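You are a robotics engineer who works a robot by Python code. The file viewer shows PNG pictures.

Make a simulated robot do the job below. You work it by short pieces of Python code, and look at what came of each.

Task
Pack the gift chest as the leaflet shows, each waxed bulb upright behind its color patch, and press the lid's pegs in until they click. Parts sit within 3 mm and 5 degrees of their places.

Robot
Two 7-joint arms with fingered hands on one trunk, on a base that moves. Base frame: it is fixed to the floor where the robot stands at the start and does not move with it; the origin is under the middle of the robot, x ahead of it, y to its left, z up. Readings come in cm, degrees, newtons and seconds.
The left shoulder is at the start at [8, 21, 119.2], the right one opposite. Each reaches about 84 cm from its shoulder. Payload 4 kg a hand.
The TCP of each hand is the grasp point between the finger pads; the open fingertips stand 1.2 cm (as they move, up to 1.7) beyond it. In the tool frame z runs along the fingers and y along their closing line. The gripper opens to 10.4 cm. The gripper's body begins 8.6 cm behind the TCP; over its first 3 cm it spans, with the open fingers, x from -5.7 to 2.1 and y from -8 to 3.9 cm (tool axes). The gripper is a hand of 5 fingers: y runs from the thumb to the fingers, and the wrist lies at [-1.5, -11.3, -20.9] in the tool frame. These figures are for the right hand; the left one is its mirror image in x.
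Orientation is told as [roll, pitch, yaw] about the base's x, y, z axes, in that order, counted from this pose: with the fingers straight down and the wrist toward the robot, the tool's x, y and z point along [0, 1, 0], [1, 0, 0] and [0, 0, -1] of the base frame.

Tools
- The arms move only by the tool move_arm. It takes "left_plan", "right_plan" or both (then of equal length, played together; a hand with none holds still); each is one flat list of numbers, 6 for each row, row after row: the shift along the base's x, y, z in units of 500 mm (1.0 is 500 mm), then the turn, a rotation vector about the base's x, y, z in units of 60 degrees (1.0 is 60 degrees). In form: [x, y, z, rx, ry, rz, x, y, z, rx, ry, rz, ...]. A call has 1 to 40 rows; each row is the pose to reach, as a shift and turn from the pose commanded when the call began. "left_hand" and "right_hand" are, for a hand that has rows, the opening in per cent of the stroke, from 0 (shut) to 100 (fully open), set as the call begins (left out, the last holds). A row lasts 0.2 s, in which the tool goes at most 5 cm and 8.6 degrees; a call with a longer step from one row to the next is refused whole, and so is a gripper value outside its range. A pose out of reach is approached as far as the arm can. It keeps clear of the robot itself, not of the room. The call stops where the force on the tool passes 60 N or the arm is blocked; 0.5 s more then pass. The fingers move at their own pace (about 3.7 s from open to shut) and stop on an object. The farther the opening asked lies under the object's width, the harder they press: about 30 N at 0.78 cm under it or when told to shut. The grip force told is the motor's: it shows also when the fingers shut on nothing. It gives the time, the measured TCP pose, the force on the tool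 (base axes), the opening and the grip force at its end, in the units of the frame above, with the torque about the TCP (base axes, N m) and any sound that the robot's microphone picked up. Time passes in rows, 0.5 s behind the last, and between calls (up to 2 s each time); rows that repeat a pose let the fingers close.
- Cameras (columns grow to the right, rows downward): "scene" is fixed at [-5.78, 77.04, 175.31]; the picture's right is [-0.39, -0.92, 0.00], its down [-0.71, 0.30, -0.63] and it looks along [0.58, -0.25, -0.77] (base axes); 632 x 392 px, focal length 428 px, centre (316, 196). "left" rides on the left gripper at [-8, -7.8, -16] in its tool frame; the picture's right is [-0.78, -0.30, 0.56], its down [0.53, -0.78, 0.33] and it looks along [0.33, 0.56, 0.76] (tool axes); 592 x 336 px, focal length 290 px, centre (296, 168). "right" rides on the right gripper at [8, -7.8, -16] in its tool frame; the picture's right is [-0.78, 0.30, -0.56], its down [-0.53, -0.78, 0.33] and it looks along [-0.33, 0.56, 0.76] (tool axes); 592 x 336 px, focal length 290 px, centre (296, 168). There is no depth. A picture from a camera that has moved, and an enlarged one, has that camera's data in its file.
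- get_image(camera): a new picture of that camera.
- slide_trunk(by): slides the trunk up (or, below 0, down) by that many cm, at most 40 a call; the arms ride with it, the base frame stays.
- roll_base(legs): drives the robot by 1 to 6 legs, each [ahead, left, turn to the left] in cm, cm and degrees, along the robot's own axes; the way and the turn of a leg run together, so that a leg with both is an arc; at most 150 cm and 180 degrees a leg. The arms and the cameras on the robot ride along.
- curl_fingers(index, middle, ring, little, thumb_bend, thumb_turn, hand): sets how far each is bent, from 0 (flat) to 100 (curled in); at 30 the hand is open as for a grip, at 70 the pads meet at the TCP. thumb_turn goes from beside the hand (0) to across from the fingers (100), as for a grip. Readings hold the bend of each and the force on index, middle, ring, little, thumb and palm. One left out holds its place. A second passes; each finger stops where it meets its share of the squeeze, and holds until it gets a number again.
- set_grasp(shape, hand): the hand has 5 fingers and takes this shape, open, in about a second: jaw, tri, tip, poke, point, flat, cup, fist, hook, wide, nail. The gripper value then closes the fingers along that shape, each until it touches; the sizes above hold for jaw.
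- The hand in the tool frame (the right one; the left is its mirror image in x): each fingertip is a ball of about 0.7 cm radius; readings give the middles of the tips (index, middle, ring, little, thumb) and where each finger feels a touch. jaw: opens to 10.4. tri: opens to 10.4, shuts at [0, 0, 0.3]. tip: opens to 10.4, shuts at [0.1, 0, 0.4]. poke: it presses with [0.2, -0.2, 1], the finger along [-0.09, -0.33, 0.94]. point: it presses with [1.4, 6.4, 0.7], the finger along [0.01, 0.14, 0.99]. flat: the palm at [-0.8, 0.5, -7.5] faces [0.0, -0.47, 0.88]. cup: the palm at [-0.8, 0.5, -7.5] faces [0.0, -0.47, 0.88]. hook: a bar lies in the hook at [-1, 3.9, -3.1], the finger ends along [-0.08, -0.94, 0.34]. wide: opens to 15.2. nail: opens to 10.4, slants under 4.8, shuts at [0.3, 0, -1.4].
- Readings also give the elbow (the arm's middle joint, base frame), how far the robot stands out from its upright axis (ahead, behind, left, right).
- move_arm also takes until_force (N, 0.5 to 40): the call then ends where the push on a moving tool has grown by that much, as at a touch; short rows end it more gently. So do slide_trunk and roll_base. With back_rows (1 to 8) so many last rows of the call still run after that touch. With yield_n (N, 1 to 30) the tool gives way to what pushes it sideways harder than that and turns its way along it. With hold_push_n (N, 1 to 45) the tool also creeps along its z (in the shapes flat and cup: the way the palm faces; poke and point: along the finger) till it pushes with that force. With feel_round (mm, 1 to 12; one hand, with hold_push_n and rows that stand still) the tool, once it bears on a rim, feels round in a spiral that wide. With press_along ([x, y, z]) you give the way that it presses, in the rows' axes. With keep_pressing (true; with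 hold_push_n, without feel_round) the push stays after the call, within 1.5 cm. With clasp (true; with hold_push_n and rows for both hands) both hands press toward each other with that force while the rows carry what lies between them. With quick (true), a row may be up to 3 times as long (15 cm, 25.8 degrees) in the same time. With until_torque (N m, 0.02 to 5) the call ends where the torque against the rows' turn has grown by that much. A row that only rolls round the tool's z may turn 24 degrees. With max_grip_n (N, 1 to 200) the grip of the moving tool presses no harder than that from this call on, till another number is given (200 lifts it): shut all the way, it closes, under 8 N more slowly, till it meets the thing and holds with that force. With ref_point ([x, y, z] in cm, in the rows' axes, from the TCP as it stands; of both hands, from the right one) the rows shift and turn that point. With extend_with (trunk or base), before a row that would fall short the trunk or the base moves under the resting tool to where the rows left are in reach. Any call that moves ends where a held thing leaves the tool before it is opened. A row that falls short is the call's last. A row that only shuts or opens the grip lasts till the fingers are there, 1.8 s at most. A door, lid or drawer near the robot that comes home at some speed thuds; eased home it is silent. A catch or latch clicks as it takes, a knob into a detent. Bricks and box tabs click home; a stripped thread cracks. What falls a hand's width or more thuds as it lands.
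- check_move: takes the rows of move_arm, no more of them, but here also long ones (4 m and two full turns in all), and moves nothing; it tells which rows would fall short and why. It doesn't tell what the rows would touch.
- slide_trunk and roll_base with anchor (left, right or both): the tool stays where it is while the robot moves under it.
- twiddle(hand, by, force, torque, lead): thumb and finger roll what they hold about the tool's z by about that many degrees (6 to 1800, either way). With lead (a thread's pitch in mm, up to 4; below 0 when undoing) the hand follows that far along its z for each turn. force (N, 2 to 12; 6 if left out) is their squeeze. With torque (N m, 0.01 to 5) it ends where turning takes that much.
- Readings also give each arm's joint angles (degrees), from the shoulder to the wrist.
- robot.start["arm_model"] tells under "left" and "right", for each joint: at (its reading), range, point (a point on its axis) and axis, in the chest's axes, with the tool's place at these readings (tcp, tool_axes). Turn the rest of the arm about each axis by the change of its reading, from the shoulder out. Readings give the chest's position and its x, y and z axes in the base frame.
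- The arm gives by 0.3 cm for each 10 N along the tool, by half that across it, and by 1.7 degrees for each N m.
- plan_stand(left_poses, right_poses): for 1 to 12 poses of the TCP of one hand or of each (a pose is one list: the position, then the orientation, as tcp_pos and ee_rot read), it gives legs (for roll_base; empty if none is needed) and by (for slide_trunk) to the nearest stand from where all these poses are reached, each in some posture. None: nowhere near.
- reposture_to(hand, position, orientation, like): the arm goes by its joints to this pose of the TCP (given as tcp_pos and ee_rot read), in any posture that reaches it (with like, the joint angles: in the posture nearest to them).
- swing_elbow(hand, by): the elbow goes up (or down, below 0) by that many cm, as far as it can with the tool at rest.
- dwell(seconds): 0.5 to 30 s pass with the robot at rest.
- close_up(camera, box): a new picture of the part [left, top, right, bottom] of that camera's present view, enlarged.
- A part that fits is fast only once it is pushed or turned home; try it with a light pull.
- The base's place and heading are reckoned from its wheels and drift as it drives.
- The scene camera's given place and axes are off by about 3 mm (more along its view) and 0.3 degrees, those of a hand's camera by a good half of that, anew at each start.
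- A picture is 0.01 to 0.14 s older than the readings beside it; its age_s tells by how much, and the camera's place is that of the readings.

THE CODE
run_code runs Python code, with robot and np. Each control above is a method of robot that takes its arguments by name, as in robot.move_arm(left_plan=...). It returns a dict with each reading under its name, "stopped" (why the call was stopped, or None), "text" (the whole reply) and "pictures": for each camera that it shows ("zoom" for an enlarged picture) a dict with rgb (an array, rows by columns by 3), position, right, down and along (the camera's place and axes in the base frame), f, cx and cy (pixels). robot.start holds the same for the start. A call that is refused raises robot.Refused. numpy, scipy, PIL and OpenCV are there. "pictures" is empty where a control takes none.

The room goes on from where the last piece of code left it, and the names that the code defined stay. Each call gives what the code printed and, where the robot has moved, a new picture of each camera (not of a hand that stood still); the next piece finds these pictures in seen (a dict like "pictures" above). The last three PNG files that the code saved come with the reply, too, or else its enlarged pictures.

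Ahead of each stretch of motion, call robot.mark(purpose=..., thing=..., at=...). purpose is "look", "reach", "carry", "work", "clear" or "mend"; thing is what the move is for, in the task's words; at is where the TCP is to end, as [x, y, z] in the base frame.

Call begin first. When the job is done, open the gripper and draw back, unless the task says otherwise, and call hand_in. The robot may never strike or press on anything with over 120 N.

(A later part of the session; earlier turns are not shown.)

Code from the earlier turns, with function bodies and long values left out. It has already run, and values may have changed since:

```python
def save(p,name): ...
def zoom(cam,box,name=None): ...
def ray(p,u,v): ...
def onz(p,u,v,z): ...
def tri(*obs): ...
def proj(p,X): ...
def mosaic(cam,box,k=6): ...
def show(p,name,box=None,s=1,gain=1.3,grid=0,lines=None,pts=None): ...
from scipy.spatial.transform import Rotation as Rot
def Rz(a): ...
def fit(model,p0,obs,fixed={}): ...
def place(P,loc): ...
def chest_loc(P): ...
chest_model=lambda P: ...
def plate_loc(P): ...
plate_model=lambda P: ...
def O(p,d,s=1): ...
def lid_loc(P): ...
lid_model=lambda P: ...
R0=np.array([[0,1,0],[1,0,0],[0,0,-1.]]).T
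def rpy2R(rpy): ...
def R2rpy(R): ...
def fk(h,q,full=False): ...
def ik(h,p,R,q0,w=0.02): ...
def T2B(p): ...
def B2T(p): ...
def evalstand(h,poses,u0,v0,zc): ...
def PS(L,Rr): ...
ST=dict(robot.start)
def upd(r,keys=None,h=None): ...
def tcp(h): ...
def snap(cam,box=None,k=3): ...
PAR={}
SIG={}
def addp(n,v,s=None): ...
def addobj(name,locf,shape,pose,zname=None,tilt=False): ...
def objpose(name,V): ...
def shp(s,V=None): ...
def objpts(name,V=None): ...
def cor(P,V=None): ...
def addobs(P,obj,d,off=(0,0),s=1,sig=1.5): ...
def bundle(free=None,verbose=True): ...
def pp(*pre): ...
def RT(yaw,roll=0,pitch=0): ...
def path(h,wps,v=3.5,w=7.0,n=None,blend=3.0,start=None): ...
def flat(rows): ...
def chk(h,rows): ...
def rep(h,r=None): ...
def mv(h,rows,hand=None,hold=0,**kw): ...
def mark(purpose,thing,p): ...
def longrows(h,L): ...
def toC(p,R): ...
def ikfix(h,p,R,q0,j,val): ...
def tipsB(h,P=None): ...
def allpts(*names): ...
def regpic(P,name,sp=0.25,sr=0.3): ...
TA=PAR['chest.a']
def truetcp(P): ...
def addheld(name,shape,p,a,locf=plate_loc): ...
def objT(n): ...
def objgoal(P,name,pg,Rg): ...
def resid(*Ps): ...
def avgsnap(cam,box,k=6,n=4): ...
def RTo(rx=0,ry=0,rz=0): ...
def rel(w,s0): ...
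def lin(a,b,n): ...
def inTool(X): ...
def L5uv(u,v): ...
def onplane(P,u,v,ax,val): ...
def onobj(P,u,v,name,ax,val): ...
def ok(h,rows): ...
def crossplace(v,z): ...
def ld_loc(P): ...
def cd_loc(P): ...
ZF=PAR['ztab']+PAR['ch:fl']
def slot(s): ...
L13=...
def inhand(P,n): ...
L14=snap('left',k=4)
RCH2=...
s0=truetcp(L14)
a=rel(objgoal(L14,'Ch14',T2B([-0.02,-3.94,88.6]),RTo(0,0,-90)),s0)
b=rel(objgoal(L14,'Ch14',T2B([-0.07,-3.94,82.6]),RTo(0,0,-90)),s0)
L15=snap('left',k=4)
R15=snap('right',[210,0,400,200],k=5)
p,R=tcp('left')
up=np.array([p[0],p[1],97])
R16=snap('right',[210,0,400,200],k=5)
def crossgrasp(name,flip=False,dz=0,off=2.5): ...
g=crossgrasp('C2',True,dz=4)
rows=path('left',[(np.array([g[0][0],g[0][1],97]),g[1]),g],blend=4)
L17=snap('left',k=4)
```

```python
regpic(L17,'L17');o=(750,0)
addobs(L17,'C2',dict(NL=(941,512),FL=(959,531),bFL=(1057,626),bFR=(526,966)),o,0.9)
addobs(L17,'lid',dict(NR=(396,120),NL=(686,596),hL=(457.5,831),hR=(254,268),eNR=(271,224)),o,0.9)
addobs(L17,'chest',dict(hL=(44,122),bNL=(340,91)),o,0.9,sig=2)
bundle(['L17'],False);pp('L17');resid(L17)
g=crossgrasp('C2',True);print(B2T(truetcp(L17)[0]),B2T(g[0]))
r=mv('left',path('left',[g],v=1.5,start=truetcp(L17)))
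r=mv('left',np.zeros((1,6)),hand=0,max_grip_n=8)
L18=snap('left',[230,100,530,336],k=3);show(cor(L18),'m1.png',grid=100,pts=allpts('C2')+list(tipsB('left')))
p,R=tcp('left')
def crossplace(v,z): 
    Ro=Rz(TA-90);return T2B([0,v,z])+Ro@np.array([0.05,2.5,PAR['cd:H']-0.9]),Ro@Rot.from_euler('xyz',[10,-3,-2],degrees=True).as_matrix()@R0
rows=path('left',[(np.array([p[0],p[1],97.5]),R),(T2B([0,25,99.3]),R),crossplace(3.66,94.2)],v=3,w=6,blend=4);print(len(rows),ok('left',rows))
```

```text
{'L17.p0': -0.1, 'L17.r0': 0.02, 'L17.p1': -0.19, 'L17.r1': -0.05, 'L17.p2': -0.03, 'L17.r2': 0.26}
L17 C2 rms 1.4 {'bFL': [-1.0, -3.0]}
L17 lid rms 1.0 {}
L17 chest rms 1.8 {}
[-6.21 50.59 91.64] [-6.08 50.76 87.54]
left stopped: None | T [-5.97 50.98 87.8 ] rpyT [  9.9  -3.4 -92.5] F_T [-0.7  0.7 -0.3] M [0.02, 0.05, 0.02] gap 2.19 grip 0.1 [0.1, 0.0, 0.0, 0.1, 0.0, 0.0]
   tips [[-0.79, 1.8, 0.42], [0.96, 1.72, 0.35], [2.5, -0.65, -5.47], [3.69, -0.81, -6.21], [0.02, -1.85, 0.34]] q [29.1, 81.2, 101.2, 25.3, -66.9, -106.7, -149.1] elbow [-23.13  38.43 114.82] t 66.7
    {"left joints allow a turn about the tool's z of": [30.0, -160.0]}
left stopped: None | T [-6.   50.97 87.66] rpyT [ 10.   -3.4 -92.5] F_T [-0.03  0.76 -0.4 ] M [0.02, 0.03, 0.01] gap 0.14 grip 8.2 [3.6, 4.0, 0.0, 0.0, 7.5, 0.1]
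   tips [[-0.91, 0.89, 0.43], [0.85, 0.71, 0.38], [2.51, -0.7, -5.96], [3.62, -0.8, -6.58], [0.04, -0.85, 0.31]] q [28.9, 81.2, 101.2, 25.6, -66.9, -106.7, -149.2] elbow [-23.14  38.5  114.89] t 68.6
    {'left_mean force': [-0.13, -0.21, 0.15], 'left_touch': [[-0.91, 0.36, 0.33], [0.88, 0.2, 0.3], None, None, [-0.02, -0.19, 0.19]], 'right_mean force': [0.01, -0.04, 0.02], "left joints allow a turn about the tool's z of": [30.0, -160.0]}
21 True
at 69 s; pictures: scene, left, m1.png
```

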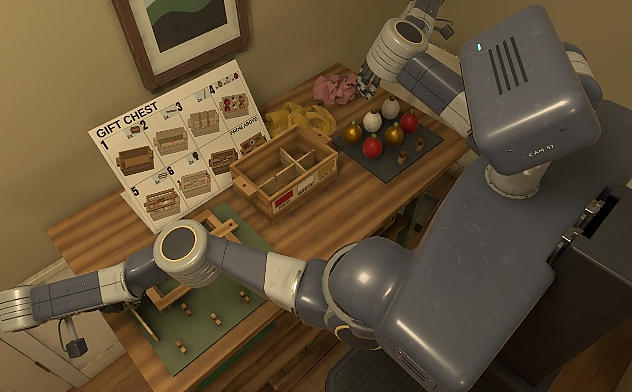

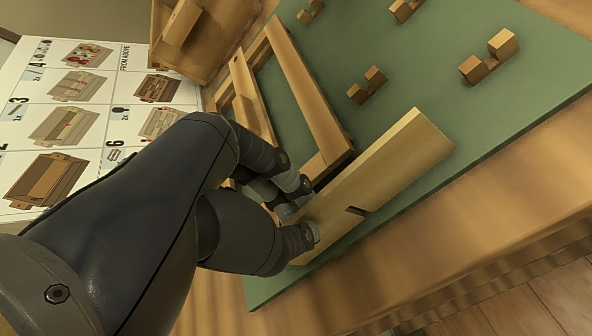

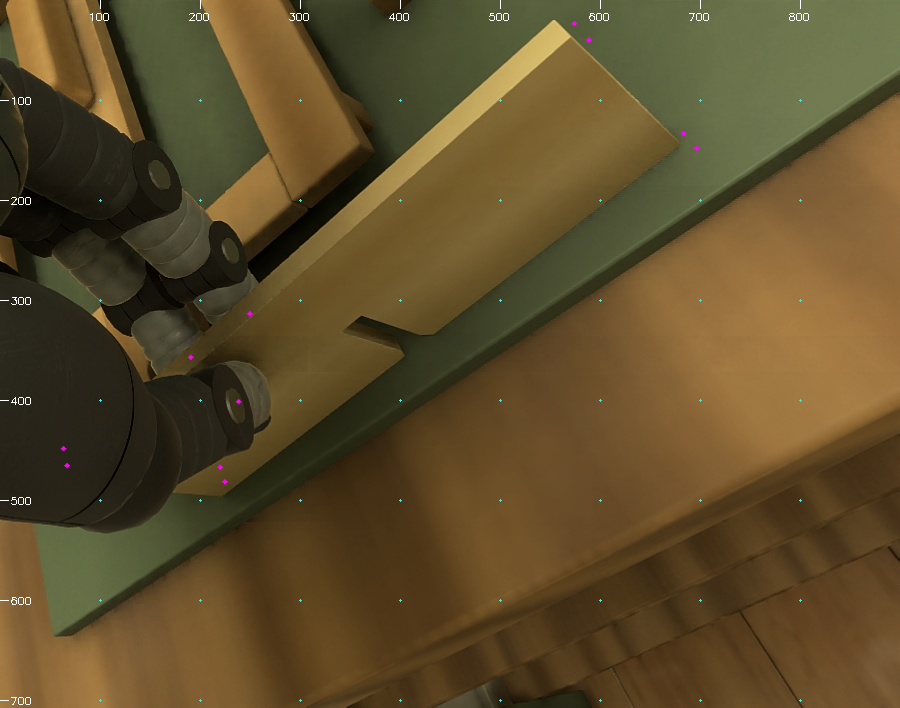

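```python
mark('carry','cross divider',crossplace(3.66,82.8)[0])
r=mv('left',rows)
L19=snap('left',k=4);R19=snap('right',[210,0,400,200],k=5)
show(L19,'m1.png',box=[750,0,2368,1344],s=0.9,gain=1.6,grid=100);show(R19,'m2.png',grid=100,gain=1.6)
```

```text
left stopped: None | T [ 2.47  3.65 98.71] rpyT [ 10.2  -2.8 -91.9] F_T [-0.68 -0.38  0.3 ] M [-0.01, -0.03, -0.01] gap 0.0 grip 8.3 [3.5, 3.9, 0.0, 0.0, 7.5, 0.0]
   tips [[-0.83, 0.82, 0.37], [0.85, 0.71, 0.38], [2.54, -0.54, -6.44], [3.72, -0.58, -7.13], [0.04, -0.85, 0.31]] q [-37.0, 98.2, 105.9, 54.7, -65.2, -86.9, -114.6] elbow [-27.73   6.57 124.11] t 73.8
    {'left_touch': [[-0.78, 0.29, 0.46], [0.83, 0.23, 0.43], None, None, [-0.06, -0.19, 0.39]], "left joints allow a turn about the tool's z of": [40.0, -20.0]}
at 74 s; pictures: scene, left, m1.png, m2.png
```

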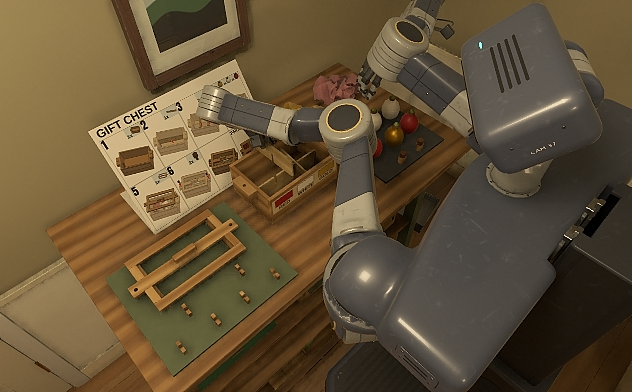

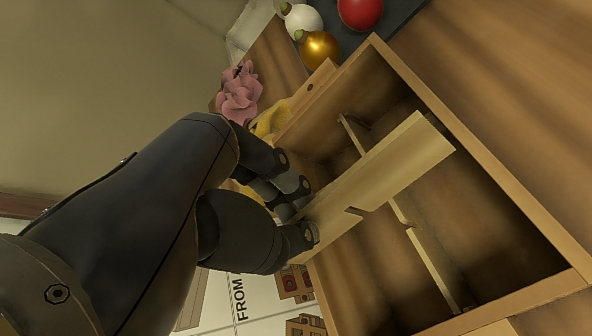

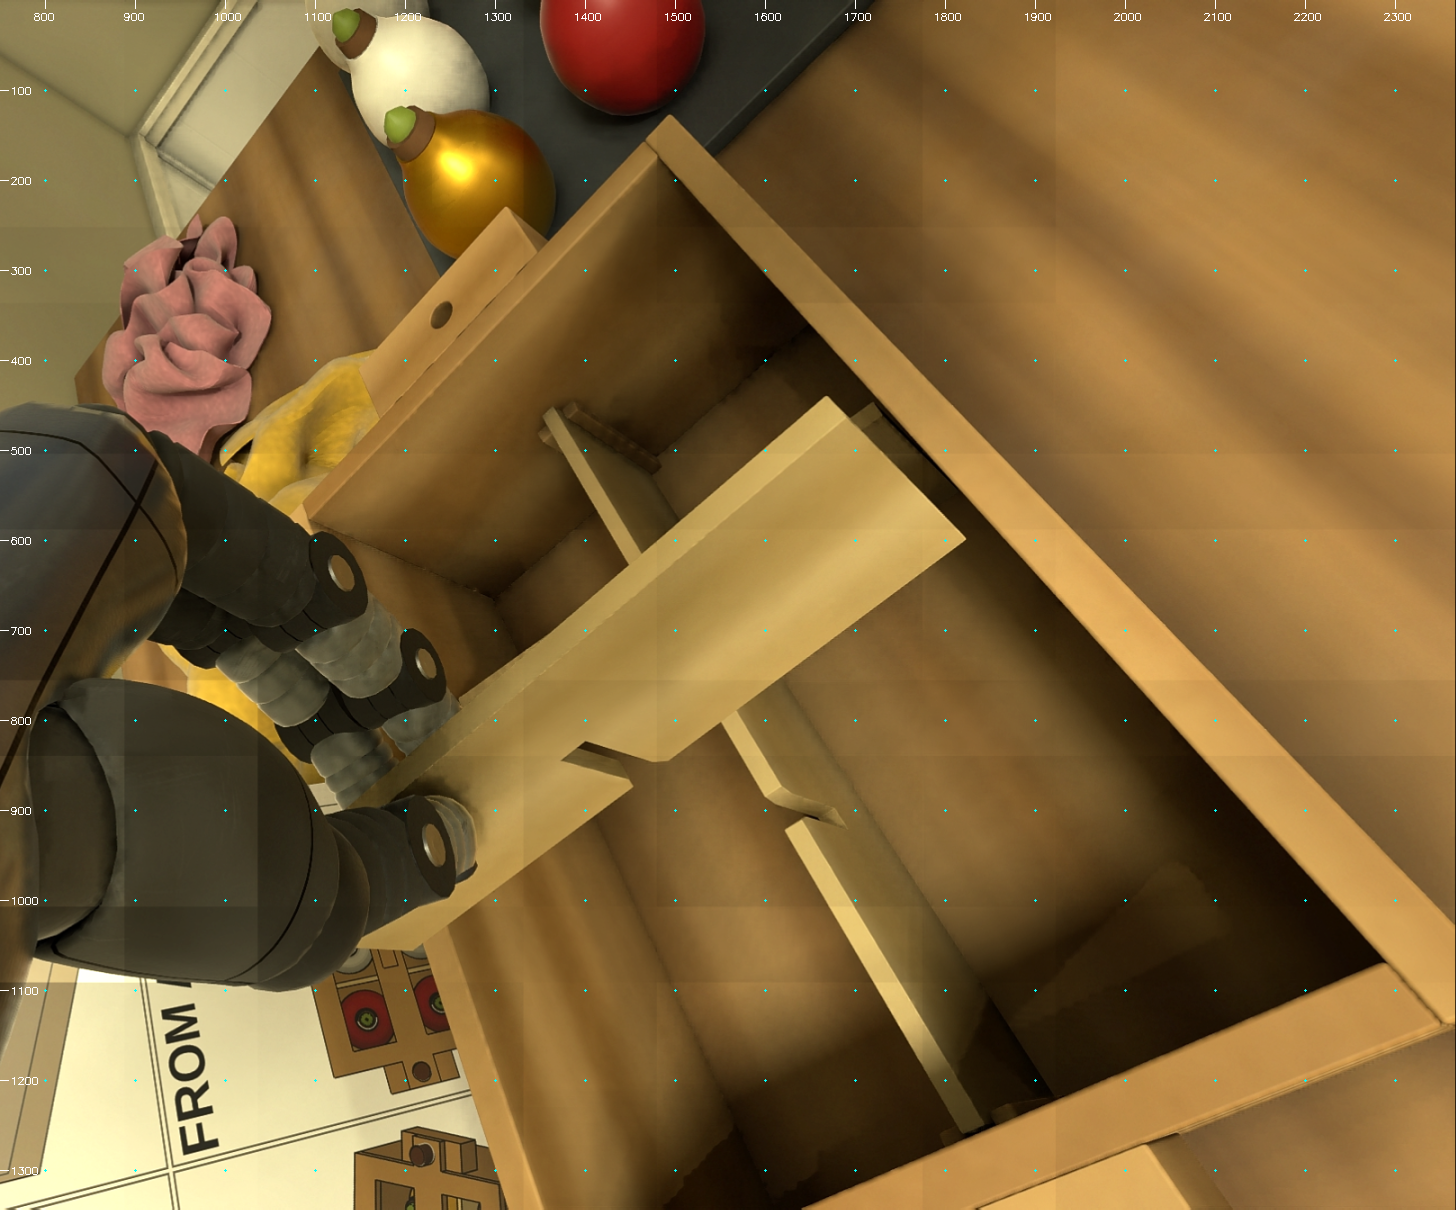

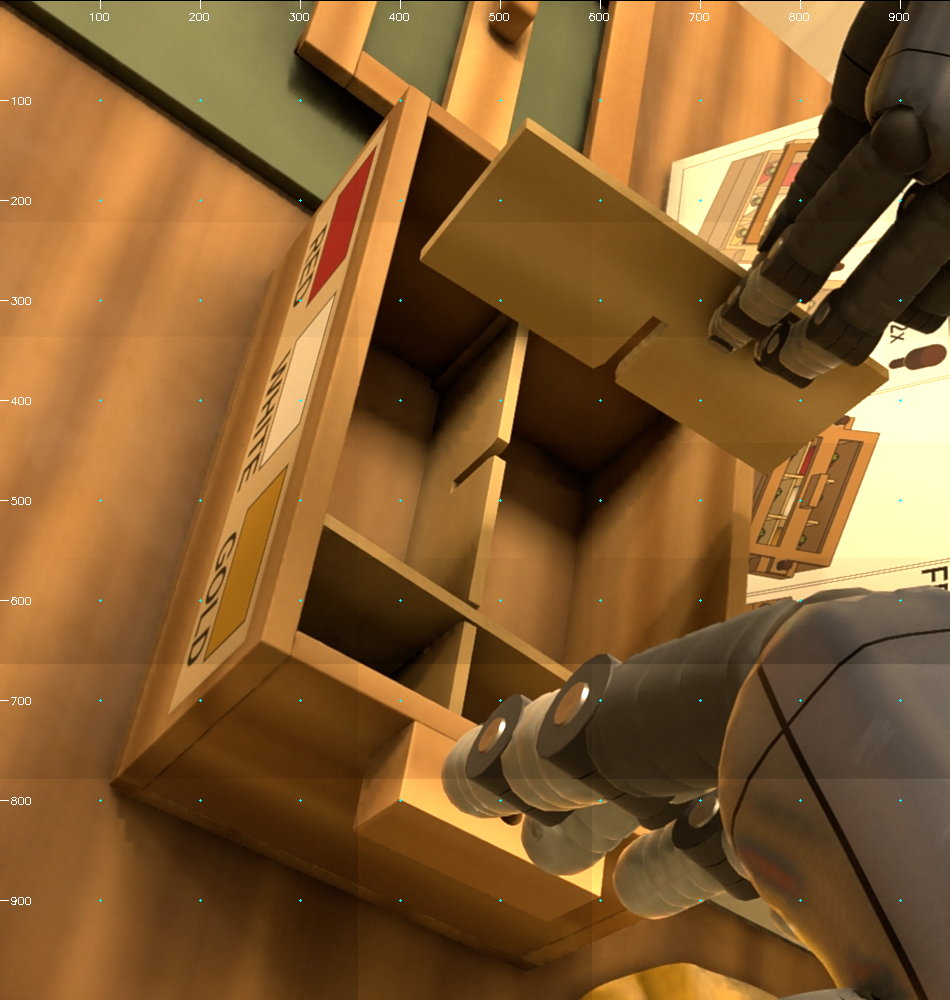

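```python
addheld('Ch19','cd',T2B([0,3.7,94.2]),TA-90,cd_loc)
regpic(L19,'L19');regpic(R19,'R19');o=(750,0)
addobs(L19,'chest',dict(NR=(669,114),iNR=(658,155),eNR=(507,206),erNR=(535,251),hR=(441.5,315),iNL=(1387,962),eFR=(358,365),erNL=(1146,1145)),o,0.9)
addobs(L19,'LDp',dict(NR=(555,406),FR=(543,417),mLaF=(768,798),mLaN=(784,787),mLbF=(785,829),mLbN=(802,819)),o,0.9)
addobs(R19,'chest',{k:v for k,v in RCH2.items() if k not in('eNL','hL')})
addobs(L19,'Ch19',dict(FR=(827,396),NR=(843,412),bNR=(966,539),bNL=(417,950),mbN=(633,786),maN=(668,760),raN=(585,742),rbN=(561,760)),o,0.9)
addobs(R19,'Ch19',dict(NR=(528,118),FR=(526,128),bFR=(420,258),maF=(594,368),mbF=(615,383),raF=(657,316),rbF=(668,325),bFL=(766,474),FL=(889,380)))
bundle(['Ch19','L19','R19'],False);pp('L19','R19');objT('Ch19');resid(L19,R19);inhand(L19,'Ch19')
w1=objgoal(L19,'Ch19',T2B([0,3.66,93.2]),RTo(0,0,-90));w2=objgoal(L19,'Ch19',T2B([0,3.66,88.8]),RTo(0,0,-90))
rows=path('left',[w1,w2],v=0.7,w=2,blend=0.2,start=truetcp(L19));print(rows[-1])
if ok('left',np.vstack([rows,rows[-1]+[0,0,-6.2,0,0,0]])) and np.abs(rows[-1][3:]).max()<10:
    r=mv('left',rows,until_force=4)
    L20=snap('left',k=4);R20=snap('right',[210,0,400,200],k=5)
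    show(L20,'m1.png',box=[750,0,2368,1344],s=0.9,gain=1.6,grid=100);show(R20,'m2.png',grid=100,gain=1.6)
```

```text
{'L19.p0': 0.1, 'L19.r0': 0.17, 'L19.p1': -0.27, 'L19.r1': -0.29, 'L19.p2': -0.08, 'L19.r2': -0.01, 'R19.p0': -0.23, 'R19.r0': 0.23, 'R19.p1': -0.19, 'R19.r1': -0.0, 'R19.p2': -0.0, 'R19.r2': 0.04}
Ch19 T [ 0.2   3.37 93.9 ] rpyT [  1.17  -0.82 -87.91]
L19 chest rms 1.8 {'erNR': [3.0, 1.0], 'eFR': [1.0, 5.0]}
L19 LDp rms 1.7 {'mLaN': [-4.0, 0.0]}
R19 chest rms 0.8 {}
L19 Ch19 rms 1.6 {'NR': [0.0, 4.0], 'bNL': [-4.0, 0.0]}
R19 Ch19 rms 1.3 {'raF': [-4.0, -1.0]}
normal in tool [0.06 1.   0.05] up [ 0.16  0.03 -0.99] origin [-3.18 -0.15  4.27] tips in obj [[0.93, 1.62, 4.26], [0.93, 3.29, 4.52], [-0.68, 2.59, 4.4]]
[-0.15  0.09 -5.16  0.32  1.39 -2.09]
left stopped: None | T [ 2.51  3.71 93.8 ] rpyT [  8.8  -1.6 -94. ] F_T [ 0.62 -0.34 -0.3 ] M [-0.01, -0.01, 0.02] gap 0.1 grip 8.0 [3.2, 3.9, 0.0, 0.0, 7.1, 0.0]
   tips [[-0.83, 0.82, 0.37], [0.85, 0.71, 0.38], [2.54, -0.54, -6.44], [3.72, -0.58, -7.13], [0.07, -0.8, 0.32]] q [-35.0, 92.6, 107.9, 50.5, -64.1, -84.6, -116.6] elbow [-26.63   7.05 121.12] t 76.6
    {'left_touch': [[-0.83, 0.26, 0.44], [0.82, 0.21, 0.37], None, None, [0.07, -0.31, 0.39]], "left joints allow a turn about the tool's z of": [40.0, -60.0]}
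at 77 s; pictures: scene, left, m1.png, m2.png
```

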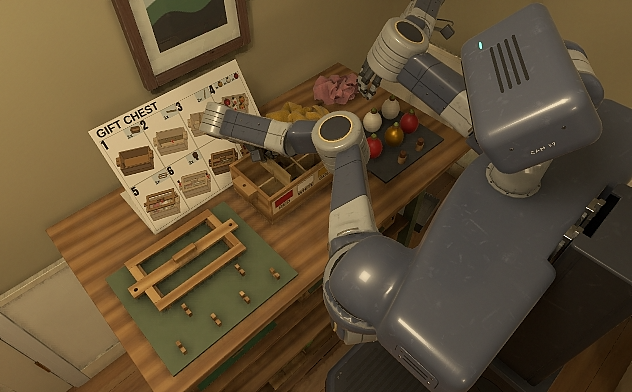

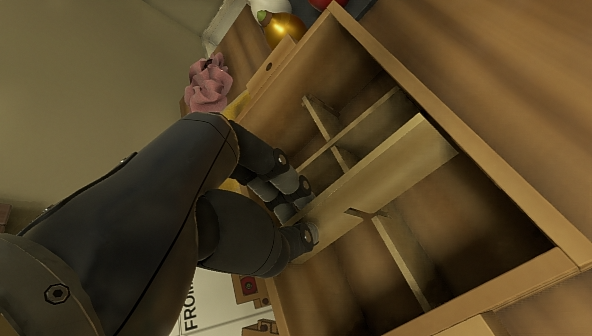

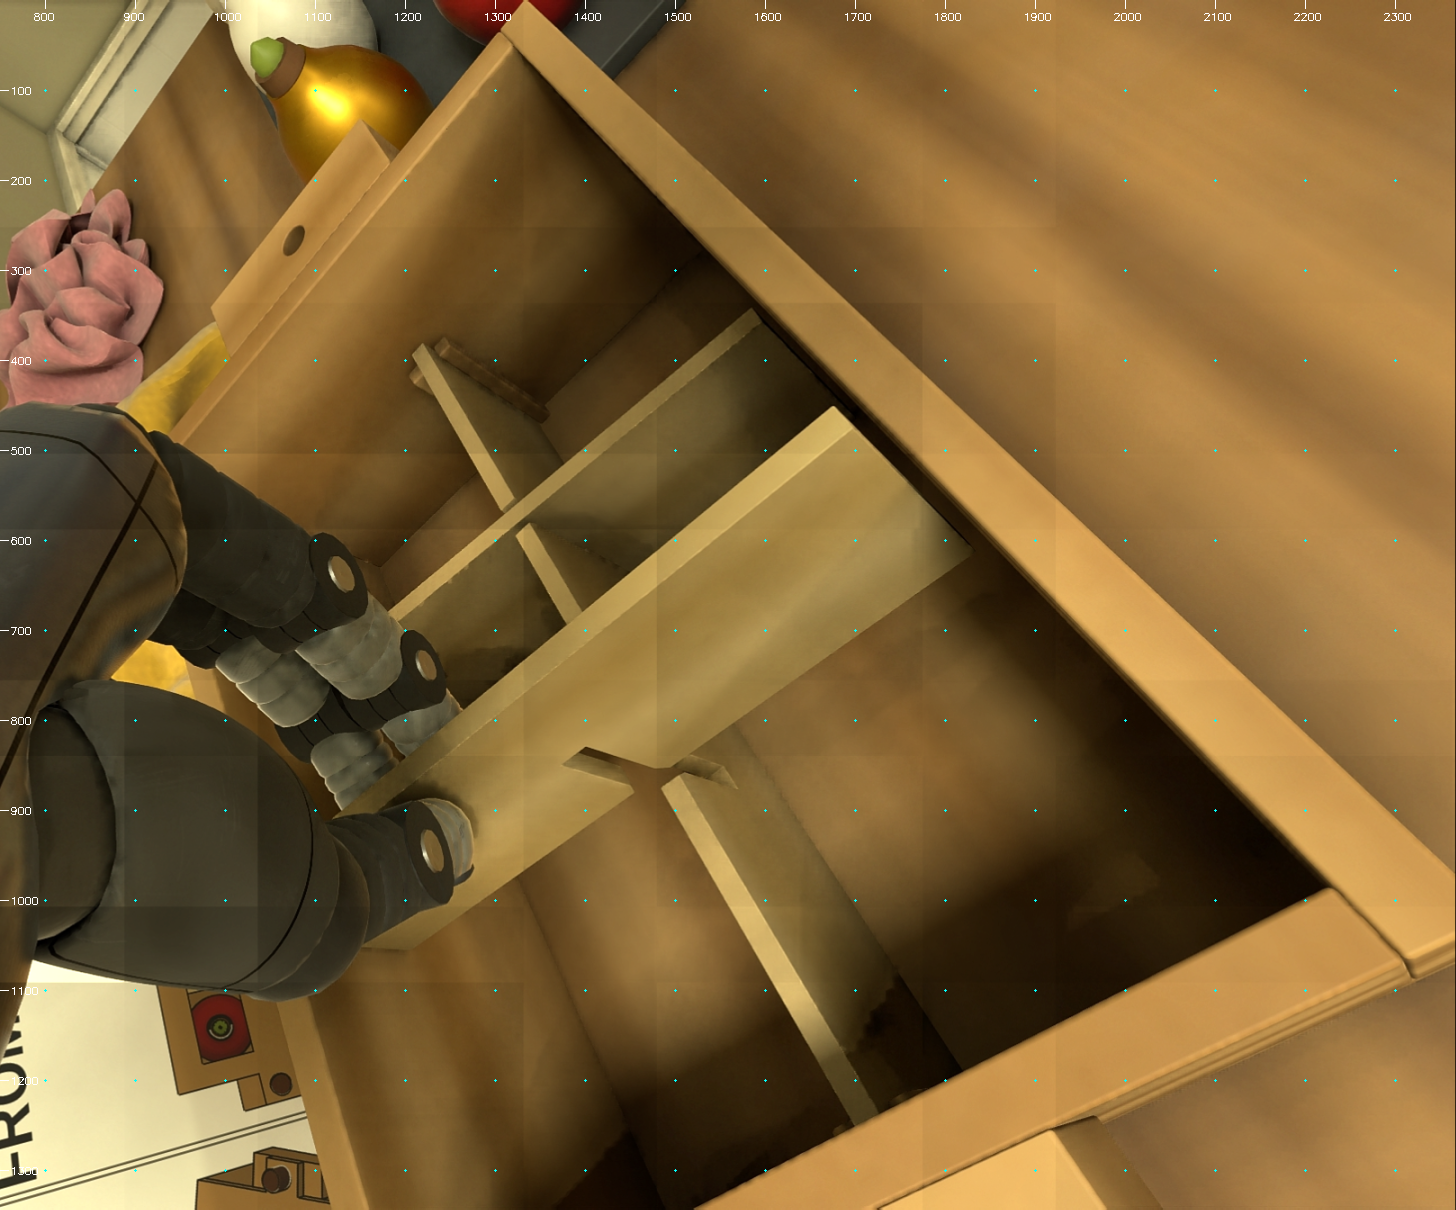

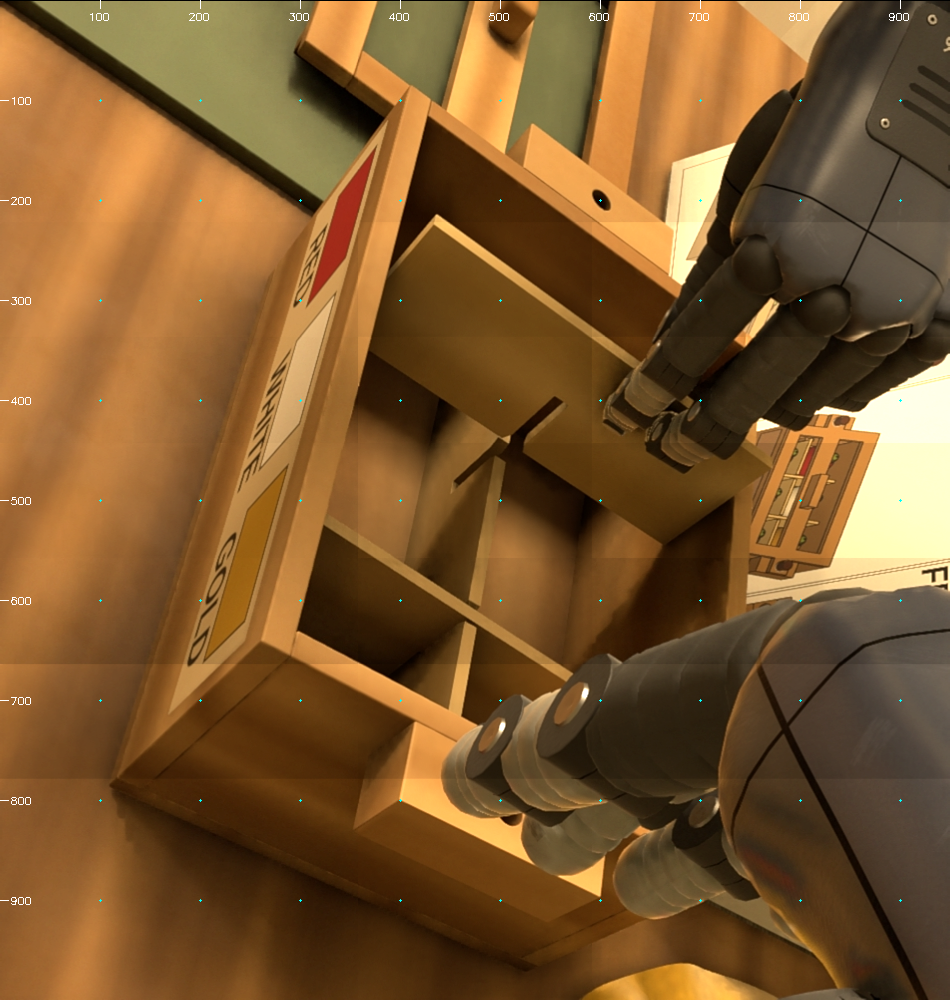

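```python
addheld('Ch20','cd',T2B([0,3.7,88.9]),TA-90,cd_loc)
regpic(L20,'L20');regpic(R20,'R20');o=(750,0)
addobs(L20,'chest',dict(iNR=(516,46),eNR=(363,119),hR=(294,240),iNL=(1332,888),eFR=(211,307),erNL=(1052,1130)),o,0.9)
addobs(L20,'LDp',dict(NR=(425,342),FR=(412,355),mLbF=(662,790),mLbN=(681,776),mRbF=(516,535),mRbN=(530,524)),o,0.9)
addobs(R20,'chest',RCH2)
addobs(L20,'Ch20',dict(FR=(834,406),NR=(851,423),bNR=(974,550),bNL=(411,951),mbN=(634,791),maN=(671,767),raN=(586,747),rbN=(562,763)),o,0.9)
addobs(R20,'Ch20',dict(NR=(436,214),FR=(434,224),maF=(505,438),mbF=(524,451),raF=(555,397),rbF=(565,404),bFL=(663,543),FL=(771,466)))
bundle(['Ch20','L20','R20'],False);pp('L20','R20');objT('Ch20');resid(L20,R20);inhand(L20,'Ch20')
s0=truetcp(L20)
a=rel(objgoal(L20,'Ch20',T2B([0,3.66,88.6]),RTo(0,0,-90)),s0);b=rel(objgoal(L20,'Ch20',T2B([-0.05,3.66,83.2]),RTo(0,0,-90)),s0)
print(a,b)
rows=np.array(lin(0*a,a,2)+lin(a,b,13)+lin(b,b+[0,0,-0.9,0,0,0],5))
if ok('left',rows) and np.abs(a[:2]).max()<0.5:
    r=mv('left',rows,until_force=3)
    R21=snap('right',[210,0,400,200],k=5);show(R21,'m2.png',grid=100,gain=1.6)
```

```text
{'L20.p0': 0.08, 'L20.r0': -0.02, 'L20.p1': 0.04, 'L20.r1': -0.03, 'L20.p2': -0.1, 'L20.r2': 0.13, 'R20.p0': -0.22, 'R20.r0': 0.19, 'R20.p1': -0.17, 'R20.r1': 0.03, 'R20.p2': 0.03, 'R20.r2': -0.01}
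Ch20 T [ 0.08  3.85 88.89] rpyT [ -0.12   0.79 -91.01]
L20 chest rms 1.2 {}
L20 LDp rms 1.8 {'mLbN': [-5.0, 1.0]}
R20 chest rms 0.7 {}
L20 Ch20 rms 1.0 {}
R20 Ch20 rms 1.4 {}
normal in tool [0.04 1.   0.05] up [ 0.16  0.04 -0.99] origin [-3.25 -0.09  4.36] tips in obj [[0.81, 1.73, 4.36], [0.77, 3.4, 4.6], [-0.77, 2.7, 4.48]]
[-0.05 -0.1  -0.29 -0.7  -0.39  1.01] [-0.1  -0.12 -5.69 -0.7  -0.39  1.01]
left stopped: stopped in row 19 (left hand): the force on the tool changed by as much as was asked; the commanded pose now lies on the row's line, as far along as the tool got | T [ 2.54  3.62 87.68] rpyT [  8.9  -2.4 -92.8] F_T [-0.01 -0.85 -0.1 ] M [-0.01, 0.03, -0.02] gap 0.1 grip 7.2 [3.0, 4.1, 0.1, 0.0, 7.3, 0.1]
   tips [[-0.83, 0.82, 0.37], [0.86, 0.72, 0.33], [2.54, -0.54, -6.44], [3.72, -0.58, -7.13], [0.08, -0.73, 0.32]] q [-33.7, 86.3, 111.2, 48.0, -60.6, -79.2, -119.4] elbow [-26.15   7.48 117.84] t 81.0
    {'left_touch': [[-0.82, 0.34, 0.42], [0.82, 0.21, 0.28], None, None, [0.02, -0.27, 0.29]], "left joints allow a turn about the tool's z of": [30.0, -80.0], 'stopped in row 19 (left hand)': "the force on the tool changed by as much as was asked; the commanded pose now lies on the row's line, as far along as the tool got"}
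at 81 s; pictures: scene, left, m2.png
```

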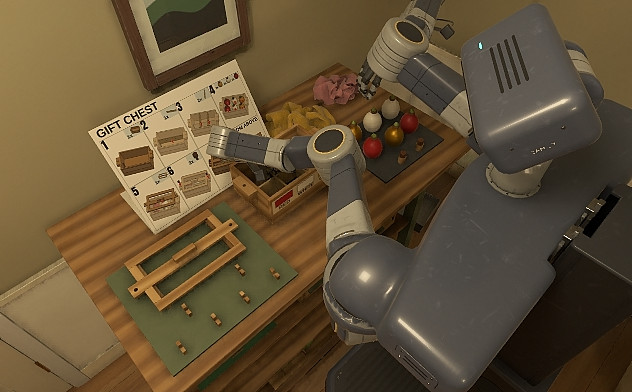

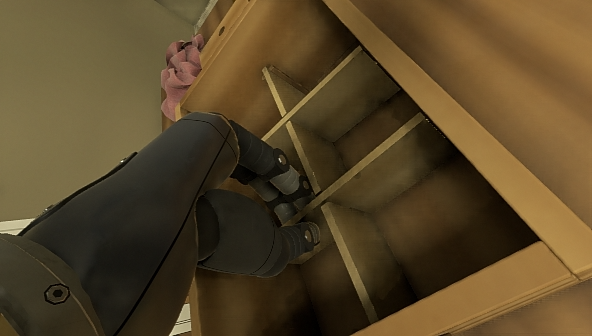

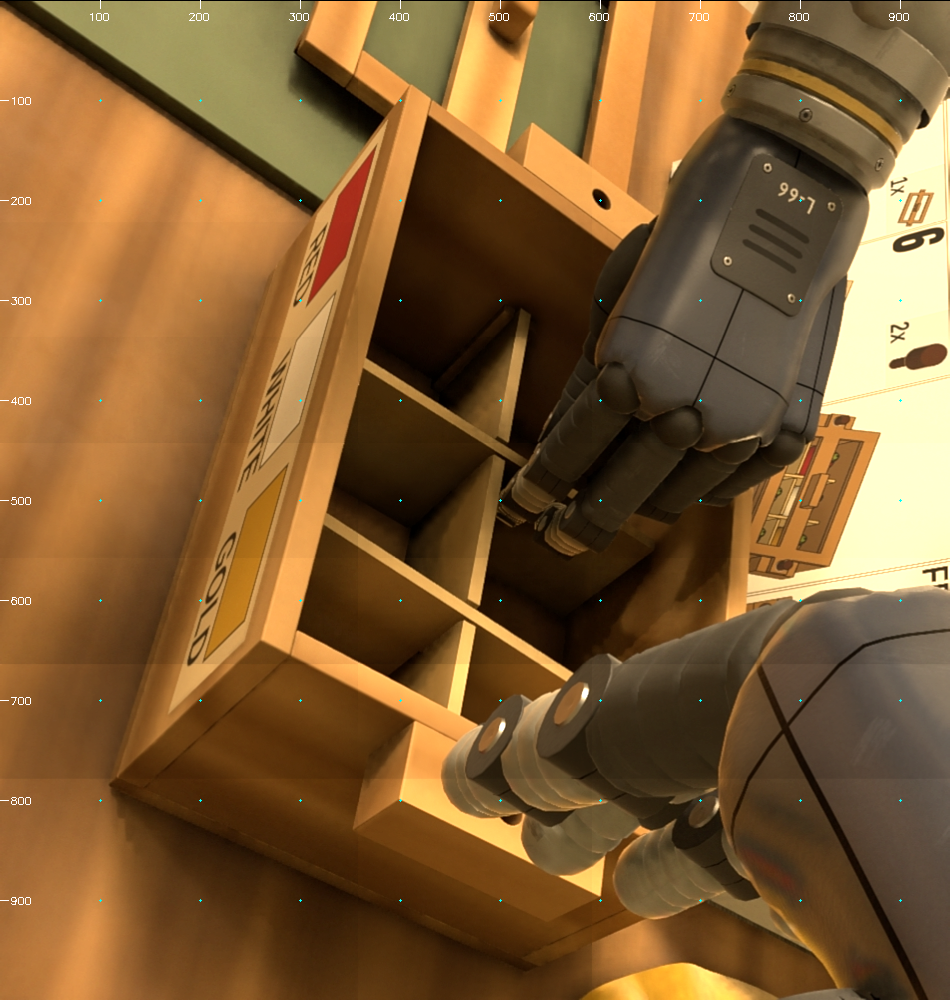

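```python
p,R=tcp('left');up=np.array([p[0],p[1],96])
pl=objpose('lid',PAR)[0]
mark('clear','cross divider',[pl[0],pl[1],92])
rows=np.vstack([np.zeros((1,6)),path('left',[(up+[0,0,1.5],R),(T2B([-1,24,97]),RT(-35)),(np.array([pl[0],pl[1],92]),rpy2R([0,-1,PAR['lid.a']-1]))],v=3,w=6.5,blend=2.5)])
print(len(rows))
if ok('left',rows):
    r=mv('left',rows,hand=30)
    S22=snap('scene',[222,115,350,232],k=6);show(cor(S22),'m1.png',s=1.5,pts=allpts('chest'))
    R22=snap('right',k=4);show(R22,'m2.png',box=[200,650,1250,1344],grid=100,s=1.2)
```

```text
20
left stopped: None | T [-2.3  34.48 92.05] rpyT [ 0.2 -1.  -1.4] F_T [-0.26 -0.12  0.3 ] M [-0.01, -0.01, 0.0] gap 3.05 grip 0.2 [0.1, 0.1, 0.0, 0.0, 0.0, 0.0]
   tips [[-0.85, 2.21, 0.38], [0.97, 2.18, 0.49], [2.58, -0.72, -5.55], [3.58, -0.87, -6.07], [-0.02, -2.36, 0.29]] q [-28.7, 95.3, 108.6, 94.4, -53.7, -60.1, -82.9] elbow [-25.13   9.92 122.75] t 87.1
    {"left joints allow a turn about the tool's z of": [140.0, -40.0]}
at 87 s; pictures: scene, left, m1.png, m2.png
```

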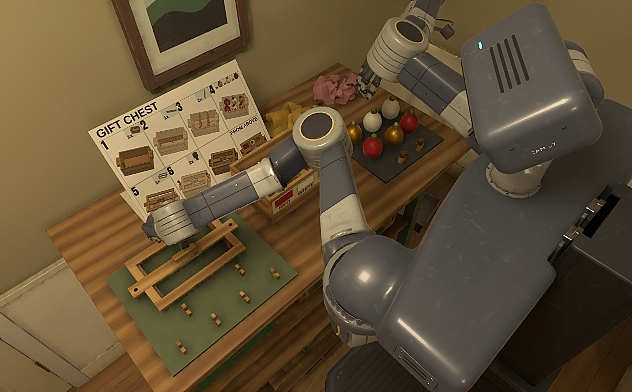

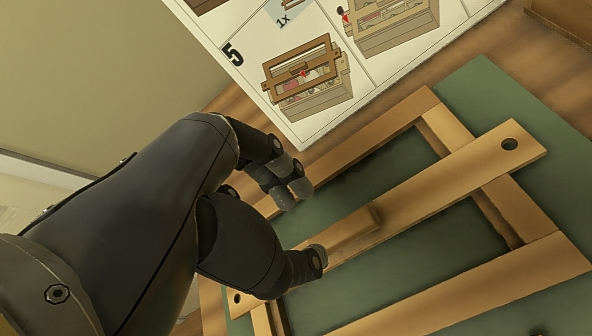

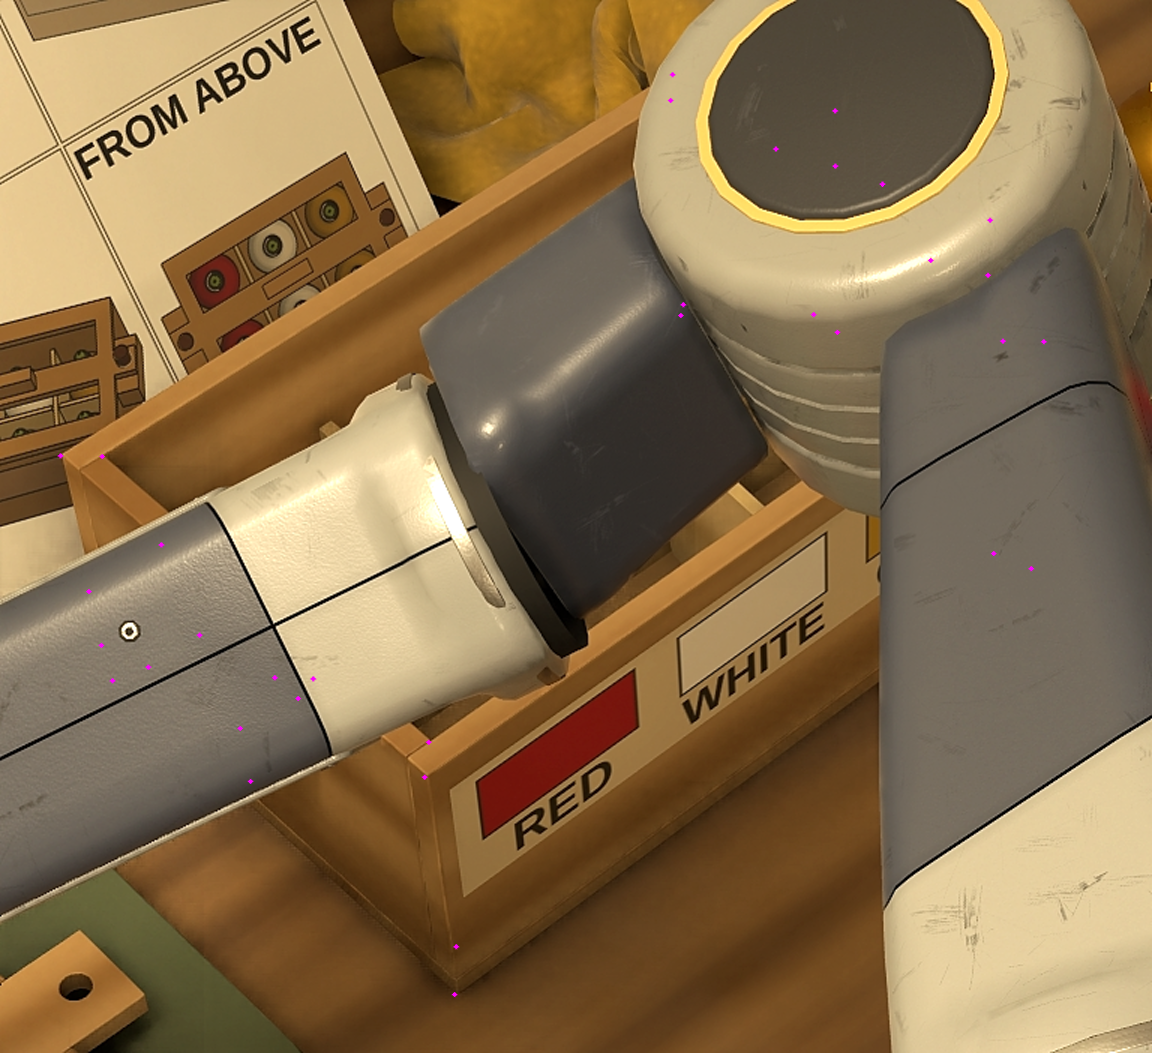

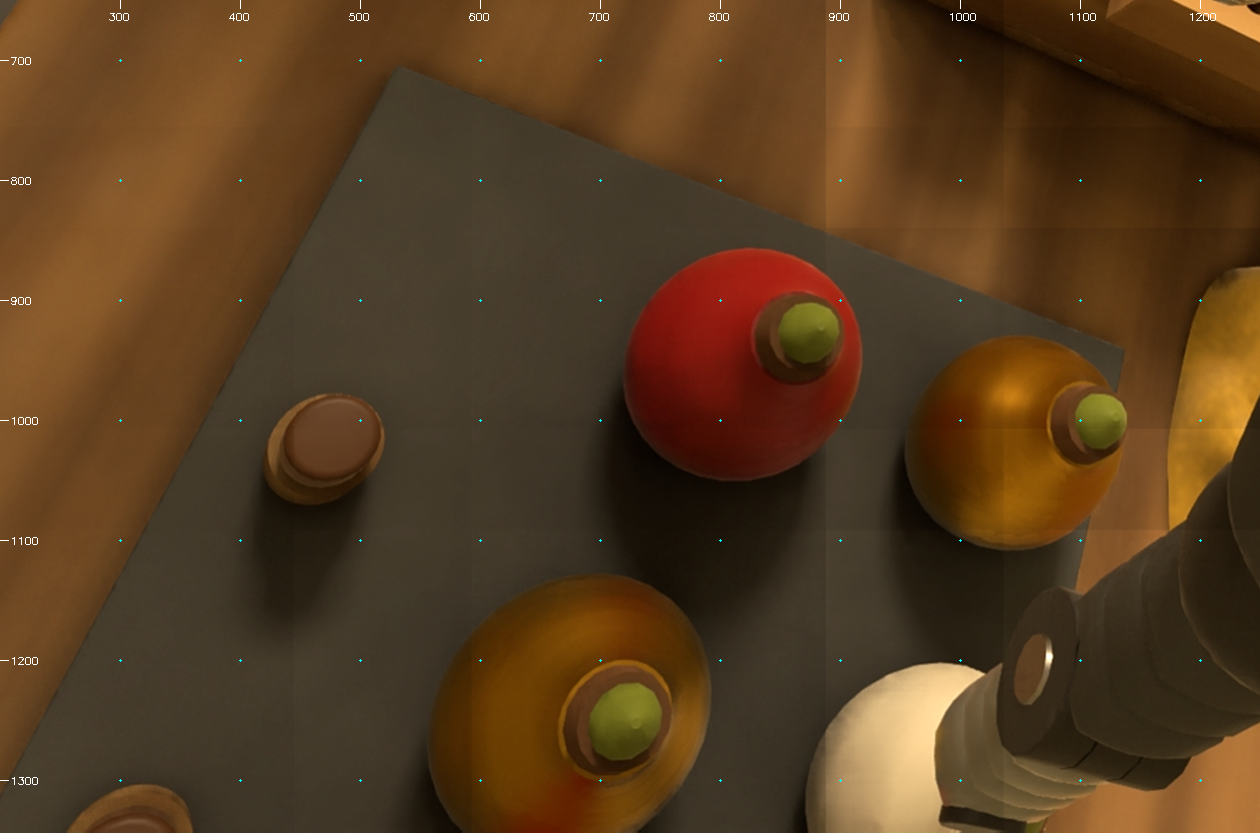

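```python
mark('clear','chest (room for the bulbs)',tcp('left')[0])
r=upd(robot.swing_elbow(hand='left',by=-26));rep('left',r)
S23=snap('scene',[222,115,350,232],k=6);show(cor(S23),'m1.png',s=1.5)
SB23=snap('scene',[325,85,450,190],k=6)
```

```text
left stopped: None | T [-2.53 34.54 92.07] rpyT [ 0.2 -0.9 -1.4] F_T [ 0.19  0.78 -0.7 ] M [-0.01, 0.02, 0.02] gap 3.05 grip 0.1 [0.1, 0.0, 0.1, 0.0, 0.0, 0.0]
   tips [[-0.85, 2.21, 0.38], [0.97, 2.18, 0.49], [2.58, -0.72, -5.55], [3.58, -0.87, -6.07], [-0.02, -2.36, 0.29]] q [-20.4, 45.1, 53.2, 94.5, -13.8, -90.0, -39.5] elbow [-31.6   17.02  97.15] t 89.1
at 89 s; pictures: scene, m1.png
```

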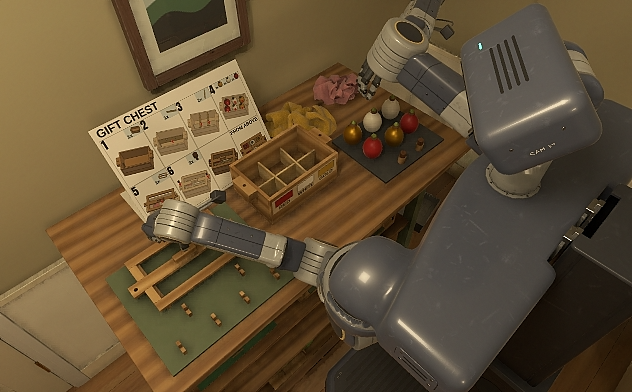

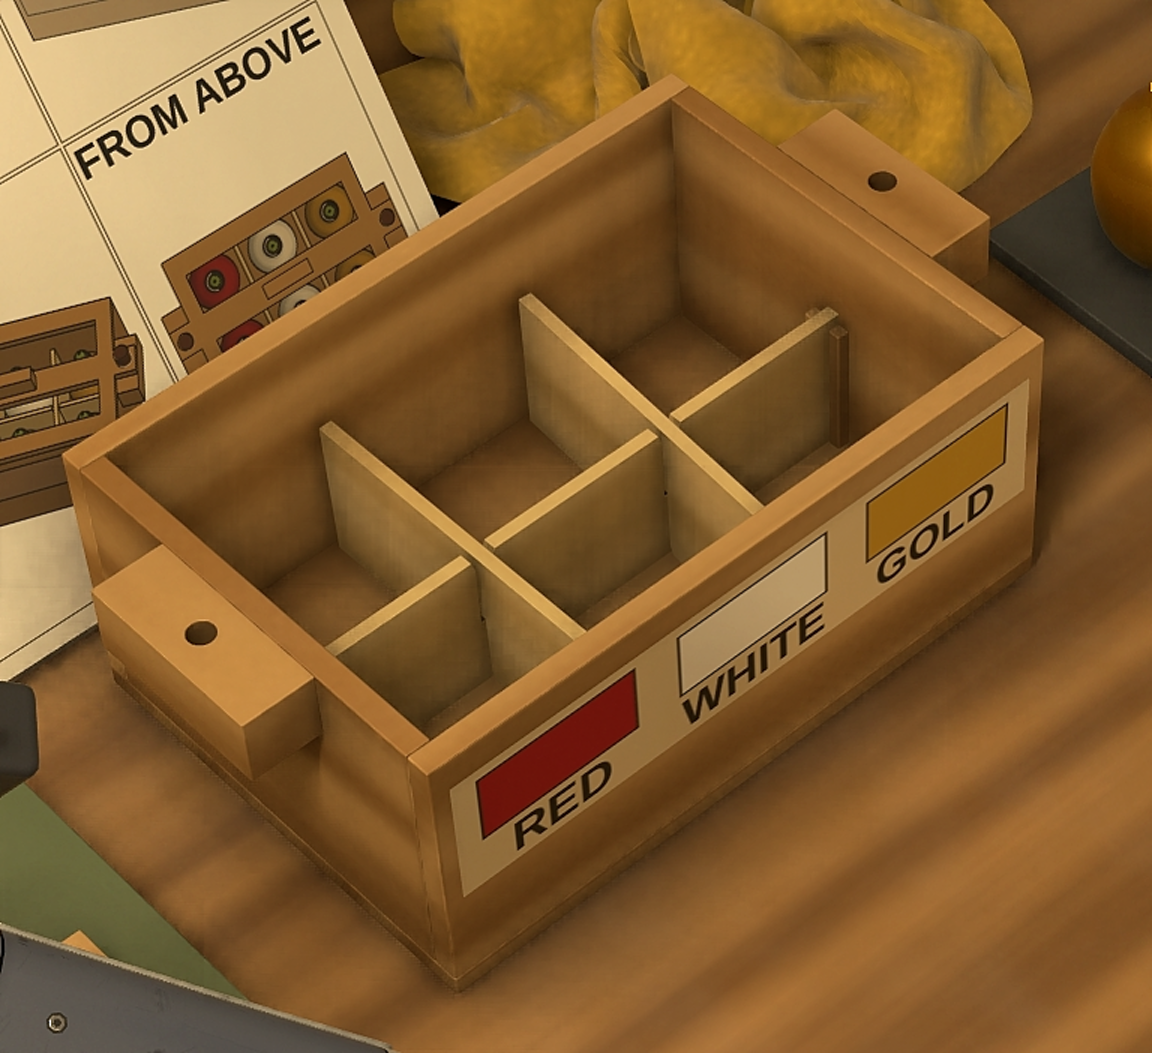

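```python
addobj('chest2',chest_loc,'ch',dict(x=PAR['chest.x'],y=PAR['chest.y'],a=PAR['chest.a']),'ztab')
addobs(S23,'chest2',dict(FR=(674,75),NR=(1044,341),NL=(428,775),FL=(63,454),iFR=(671,100),iNR=(1005,338),iFL=(105,456),bNL=(457,991),erFL=(163,544),eFL=(92,590),eNL=(243,726),erNL=(316,677),ebNL=(252,780),hL=(201,632.5),eFR=(836,109),eNR=(990,216),erNR=(932,257),erFR=(780,147),hR=(882.5,181)),s=1.5,sig=1)
addheld('LDq','ld2',T2B([0,0,ZF]),TA,ld_loc);SIG['LDq.z']=0.02;SIG['LDq.rx']=0.05;SIG['LDq.ry']=1
addobs(S23,'LDq',dict(mRaN=(679,421),mRaF=(670,414),mRbN=(658,436),mRbF=(650,430),mLaN=(494,548),mLaF=(485,541),mLbN=(471,564),mLbF=(462,557),FR=(829,308),NR=(838,315)),s=1.5)
bundle(['chest2','LDq'],False);objT('chest2');resid(S23)
TA=PAR['chest2.a'];TO=np.array([PAR['chest2.x'],PAR['chest2.y'],0]);objT('LDq')
Q=cor(S23)
for n,uv in (('C1 far',(524,296)),('C1 near',(761,508)),('C2 far',(325,425)),('C2 near',(581,634))): print(n,B2T(onz(Q,(uv[0]+.5)/1.5,(uv[1]+.5)/1.5,ZF+5.55)))
def Luv(P,u,v,o=(750,0),s=0.9): return (cor(P),(u+.5)/s+o[0],(v+.5)/s+o[1])
show(L13,'m1.png',box=[1740,50,2100,450],s=3,grid=50);show(L14,'m2.png',box=[1020,0,1700,480],s=2,grid=50);show(SB23,'m3.png',box=[90,40,620,490],s=2.5,grid=50)
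```

```text
chest2 T [ 0.   -0.09 82.08] rpyT [0.   0.   0.09]
scene chest2 rms 0.7 {'erFR': [-2.0, -0.0]}
scene LDq rms 0.4 {}
LDq T [-0.09 -0.11 82.78] rpyT [-0.    0.04  0.06]
C1 far [ 7.31 -4.53 88.33]
C1 near [-4.68 -3.74 88.33]
C2 far [ 7.28  3.67 88.33]
C2 near [-4.68  3.58 88.33]
at 89 s; pictures: m1.png, m2.png, m3.png
```

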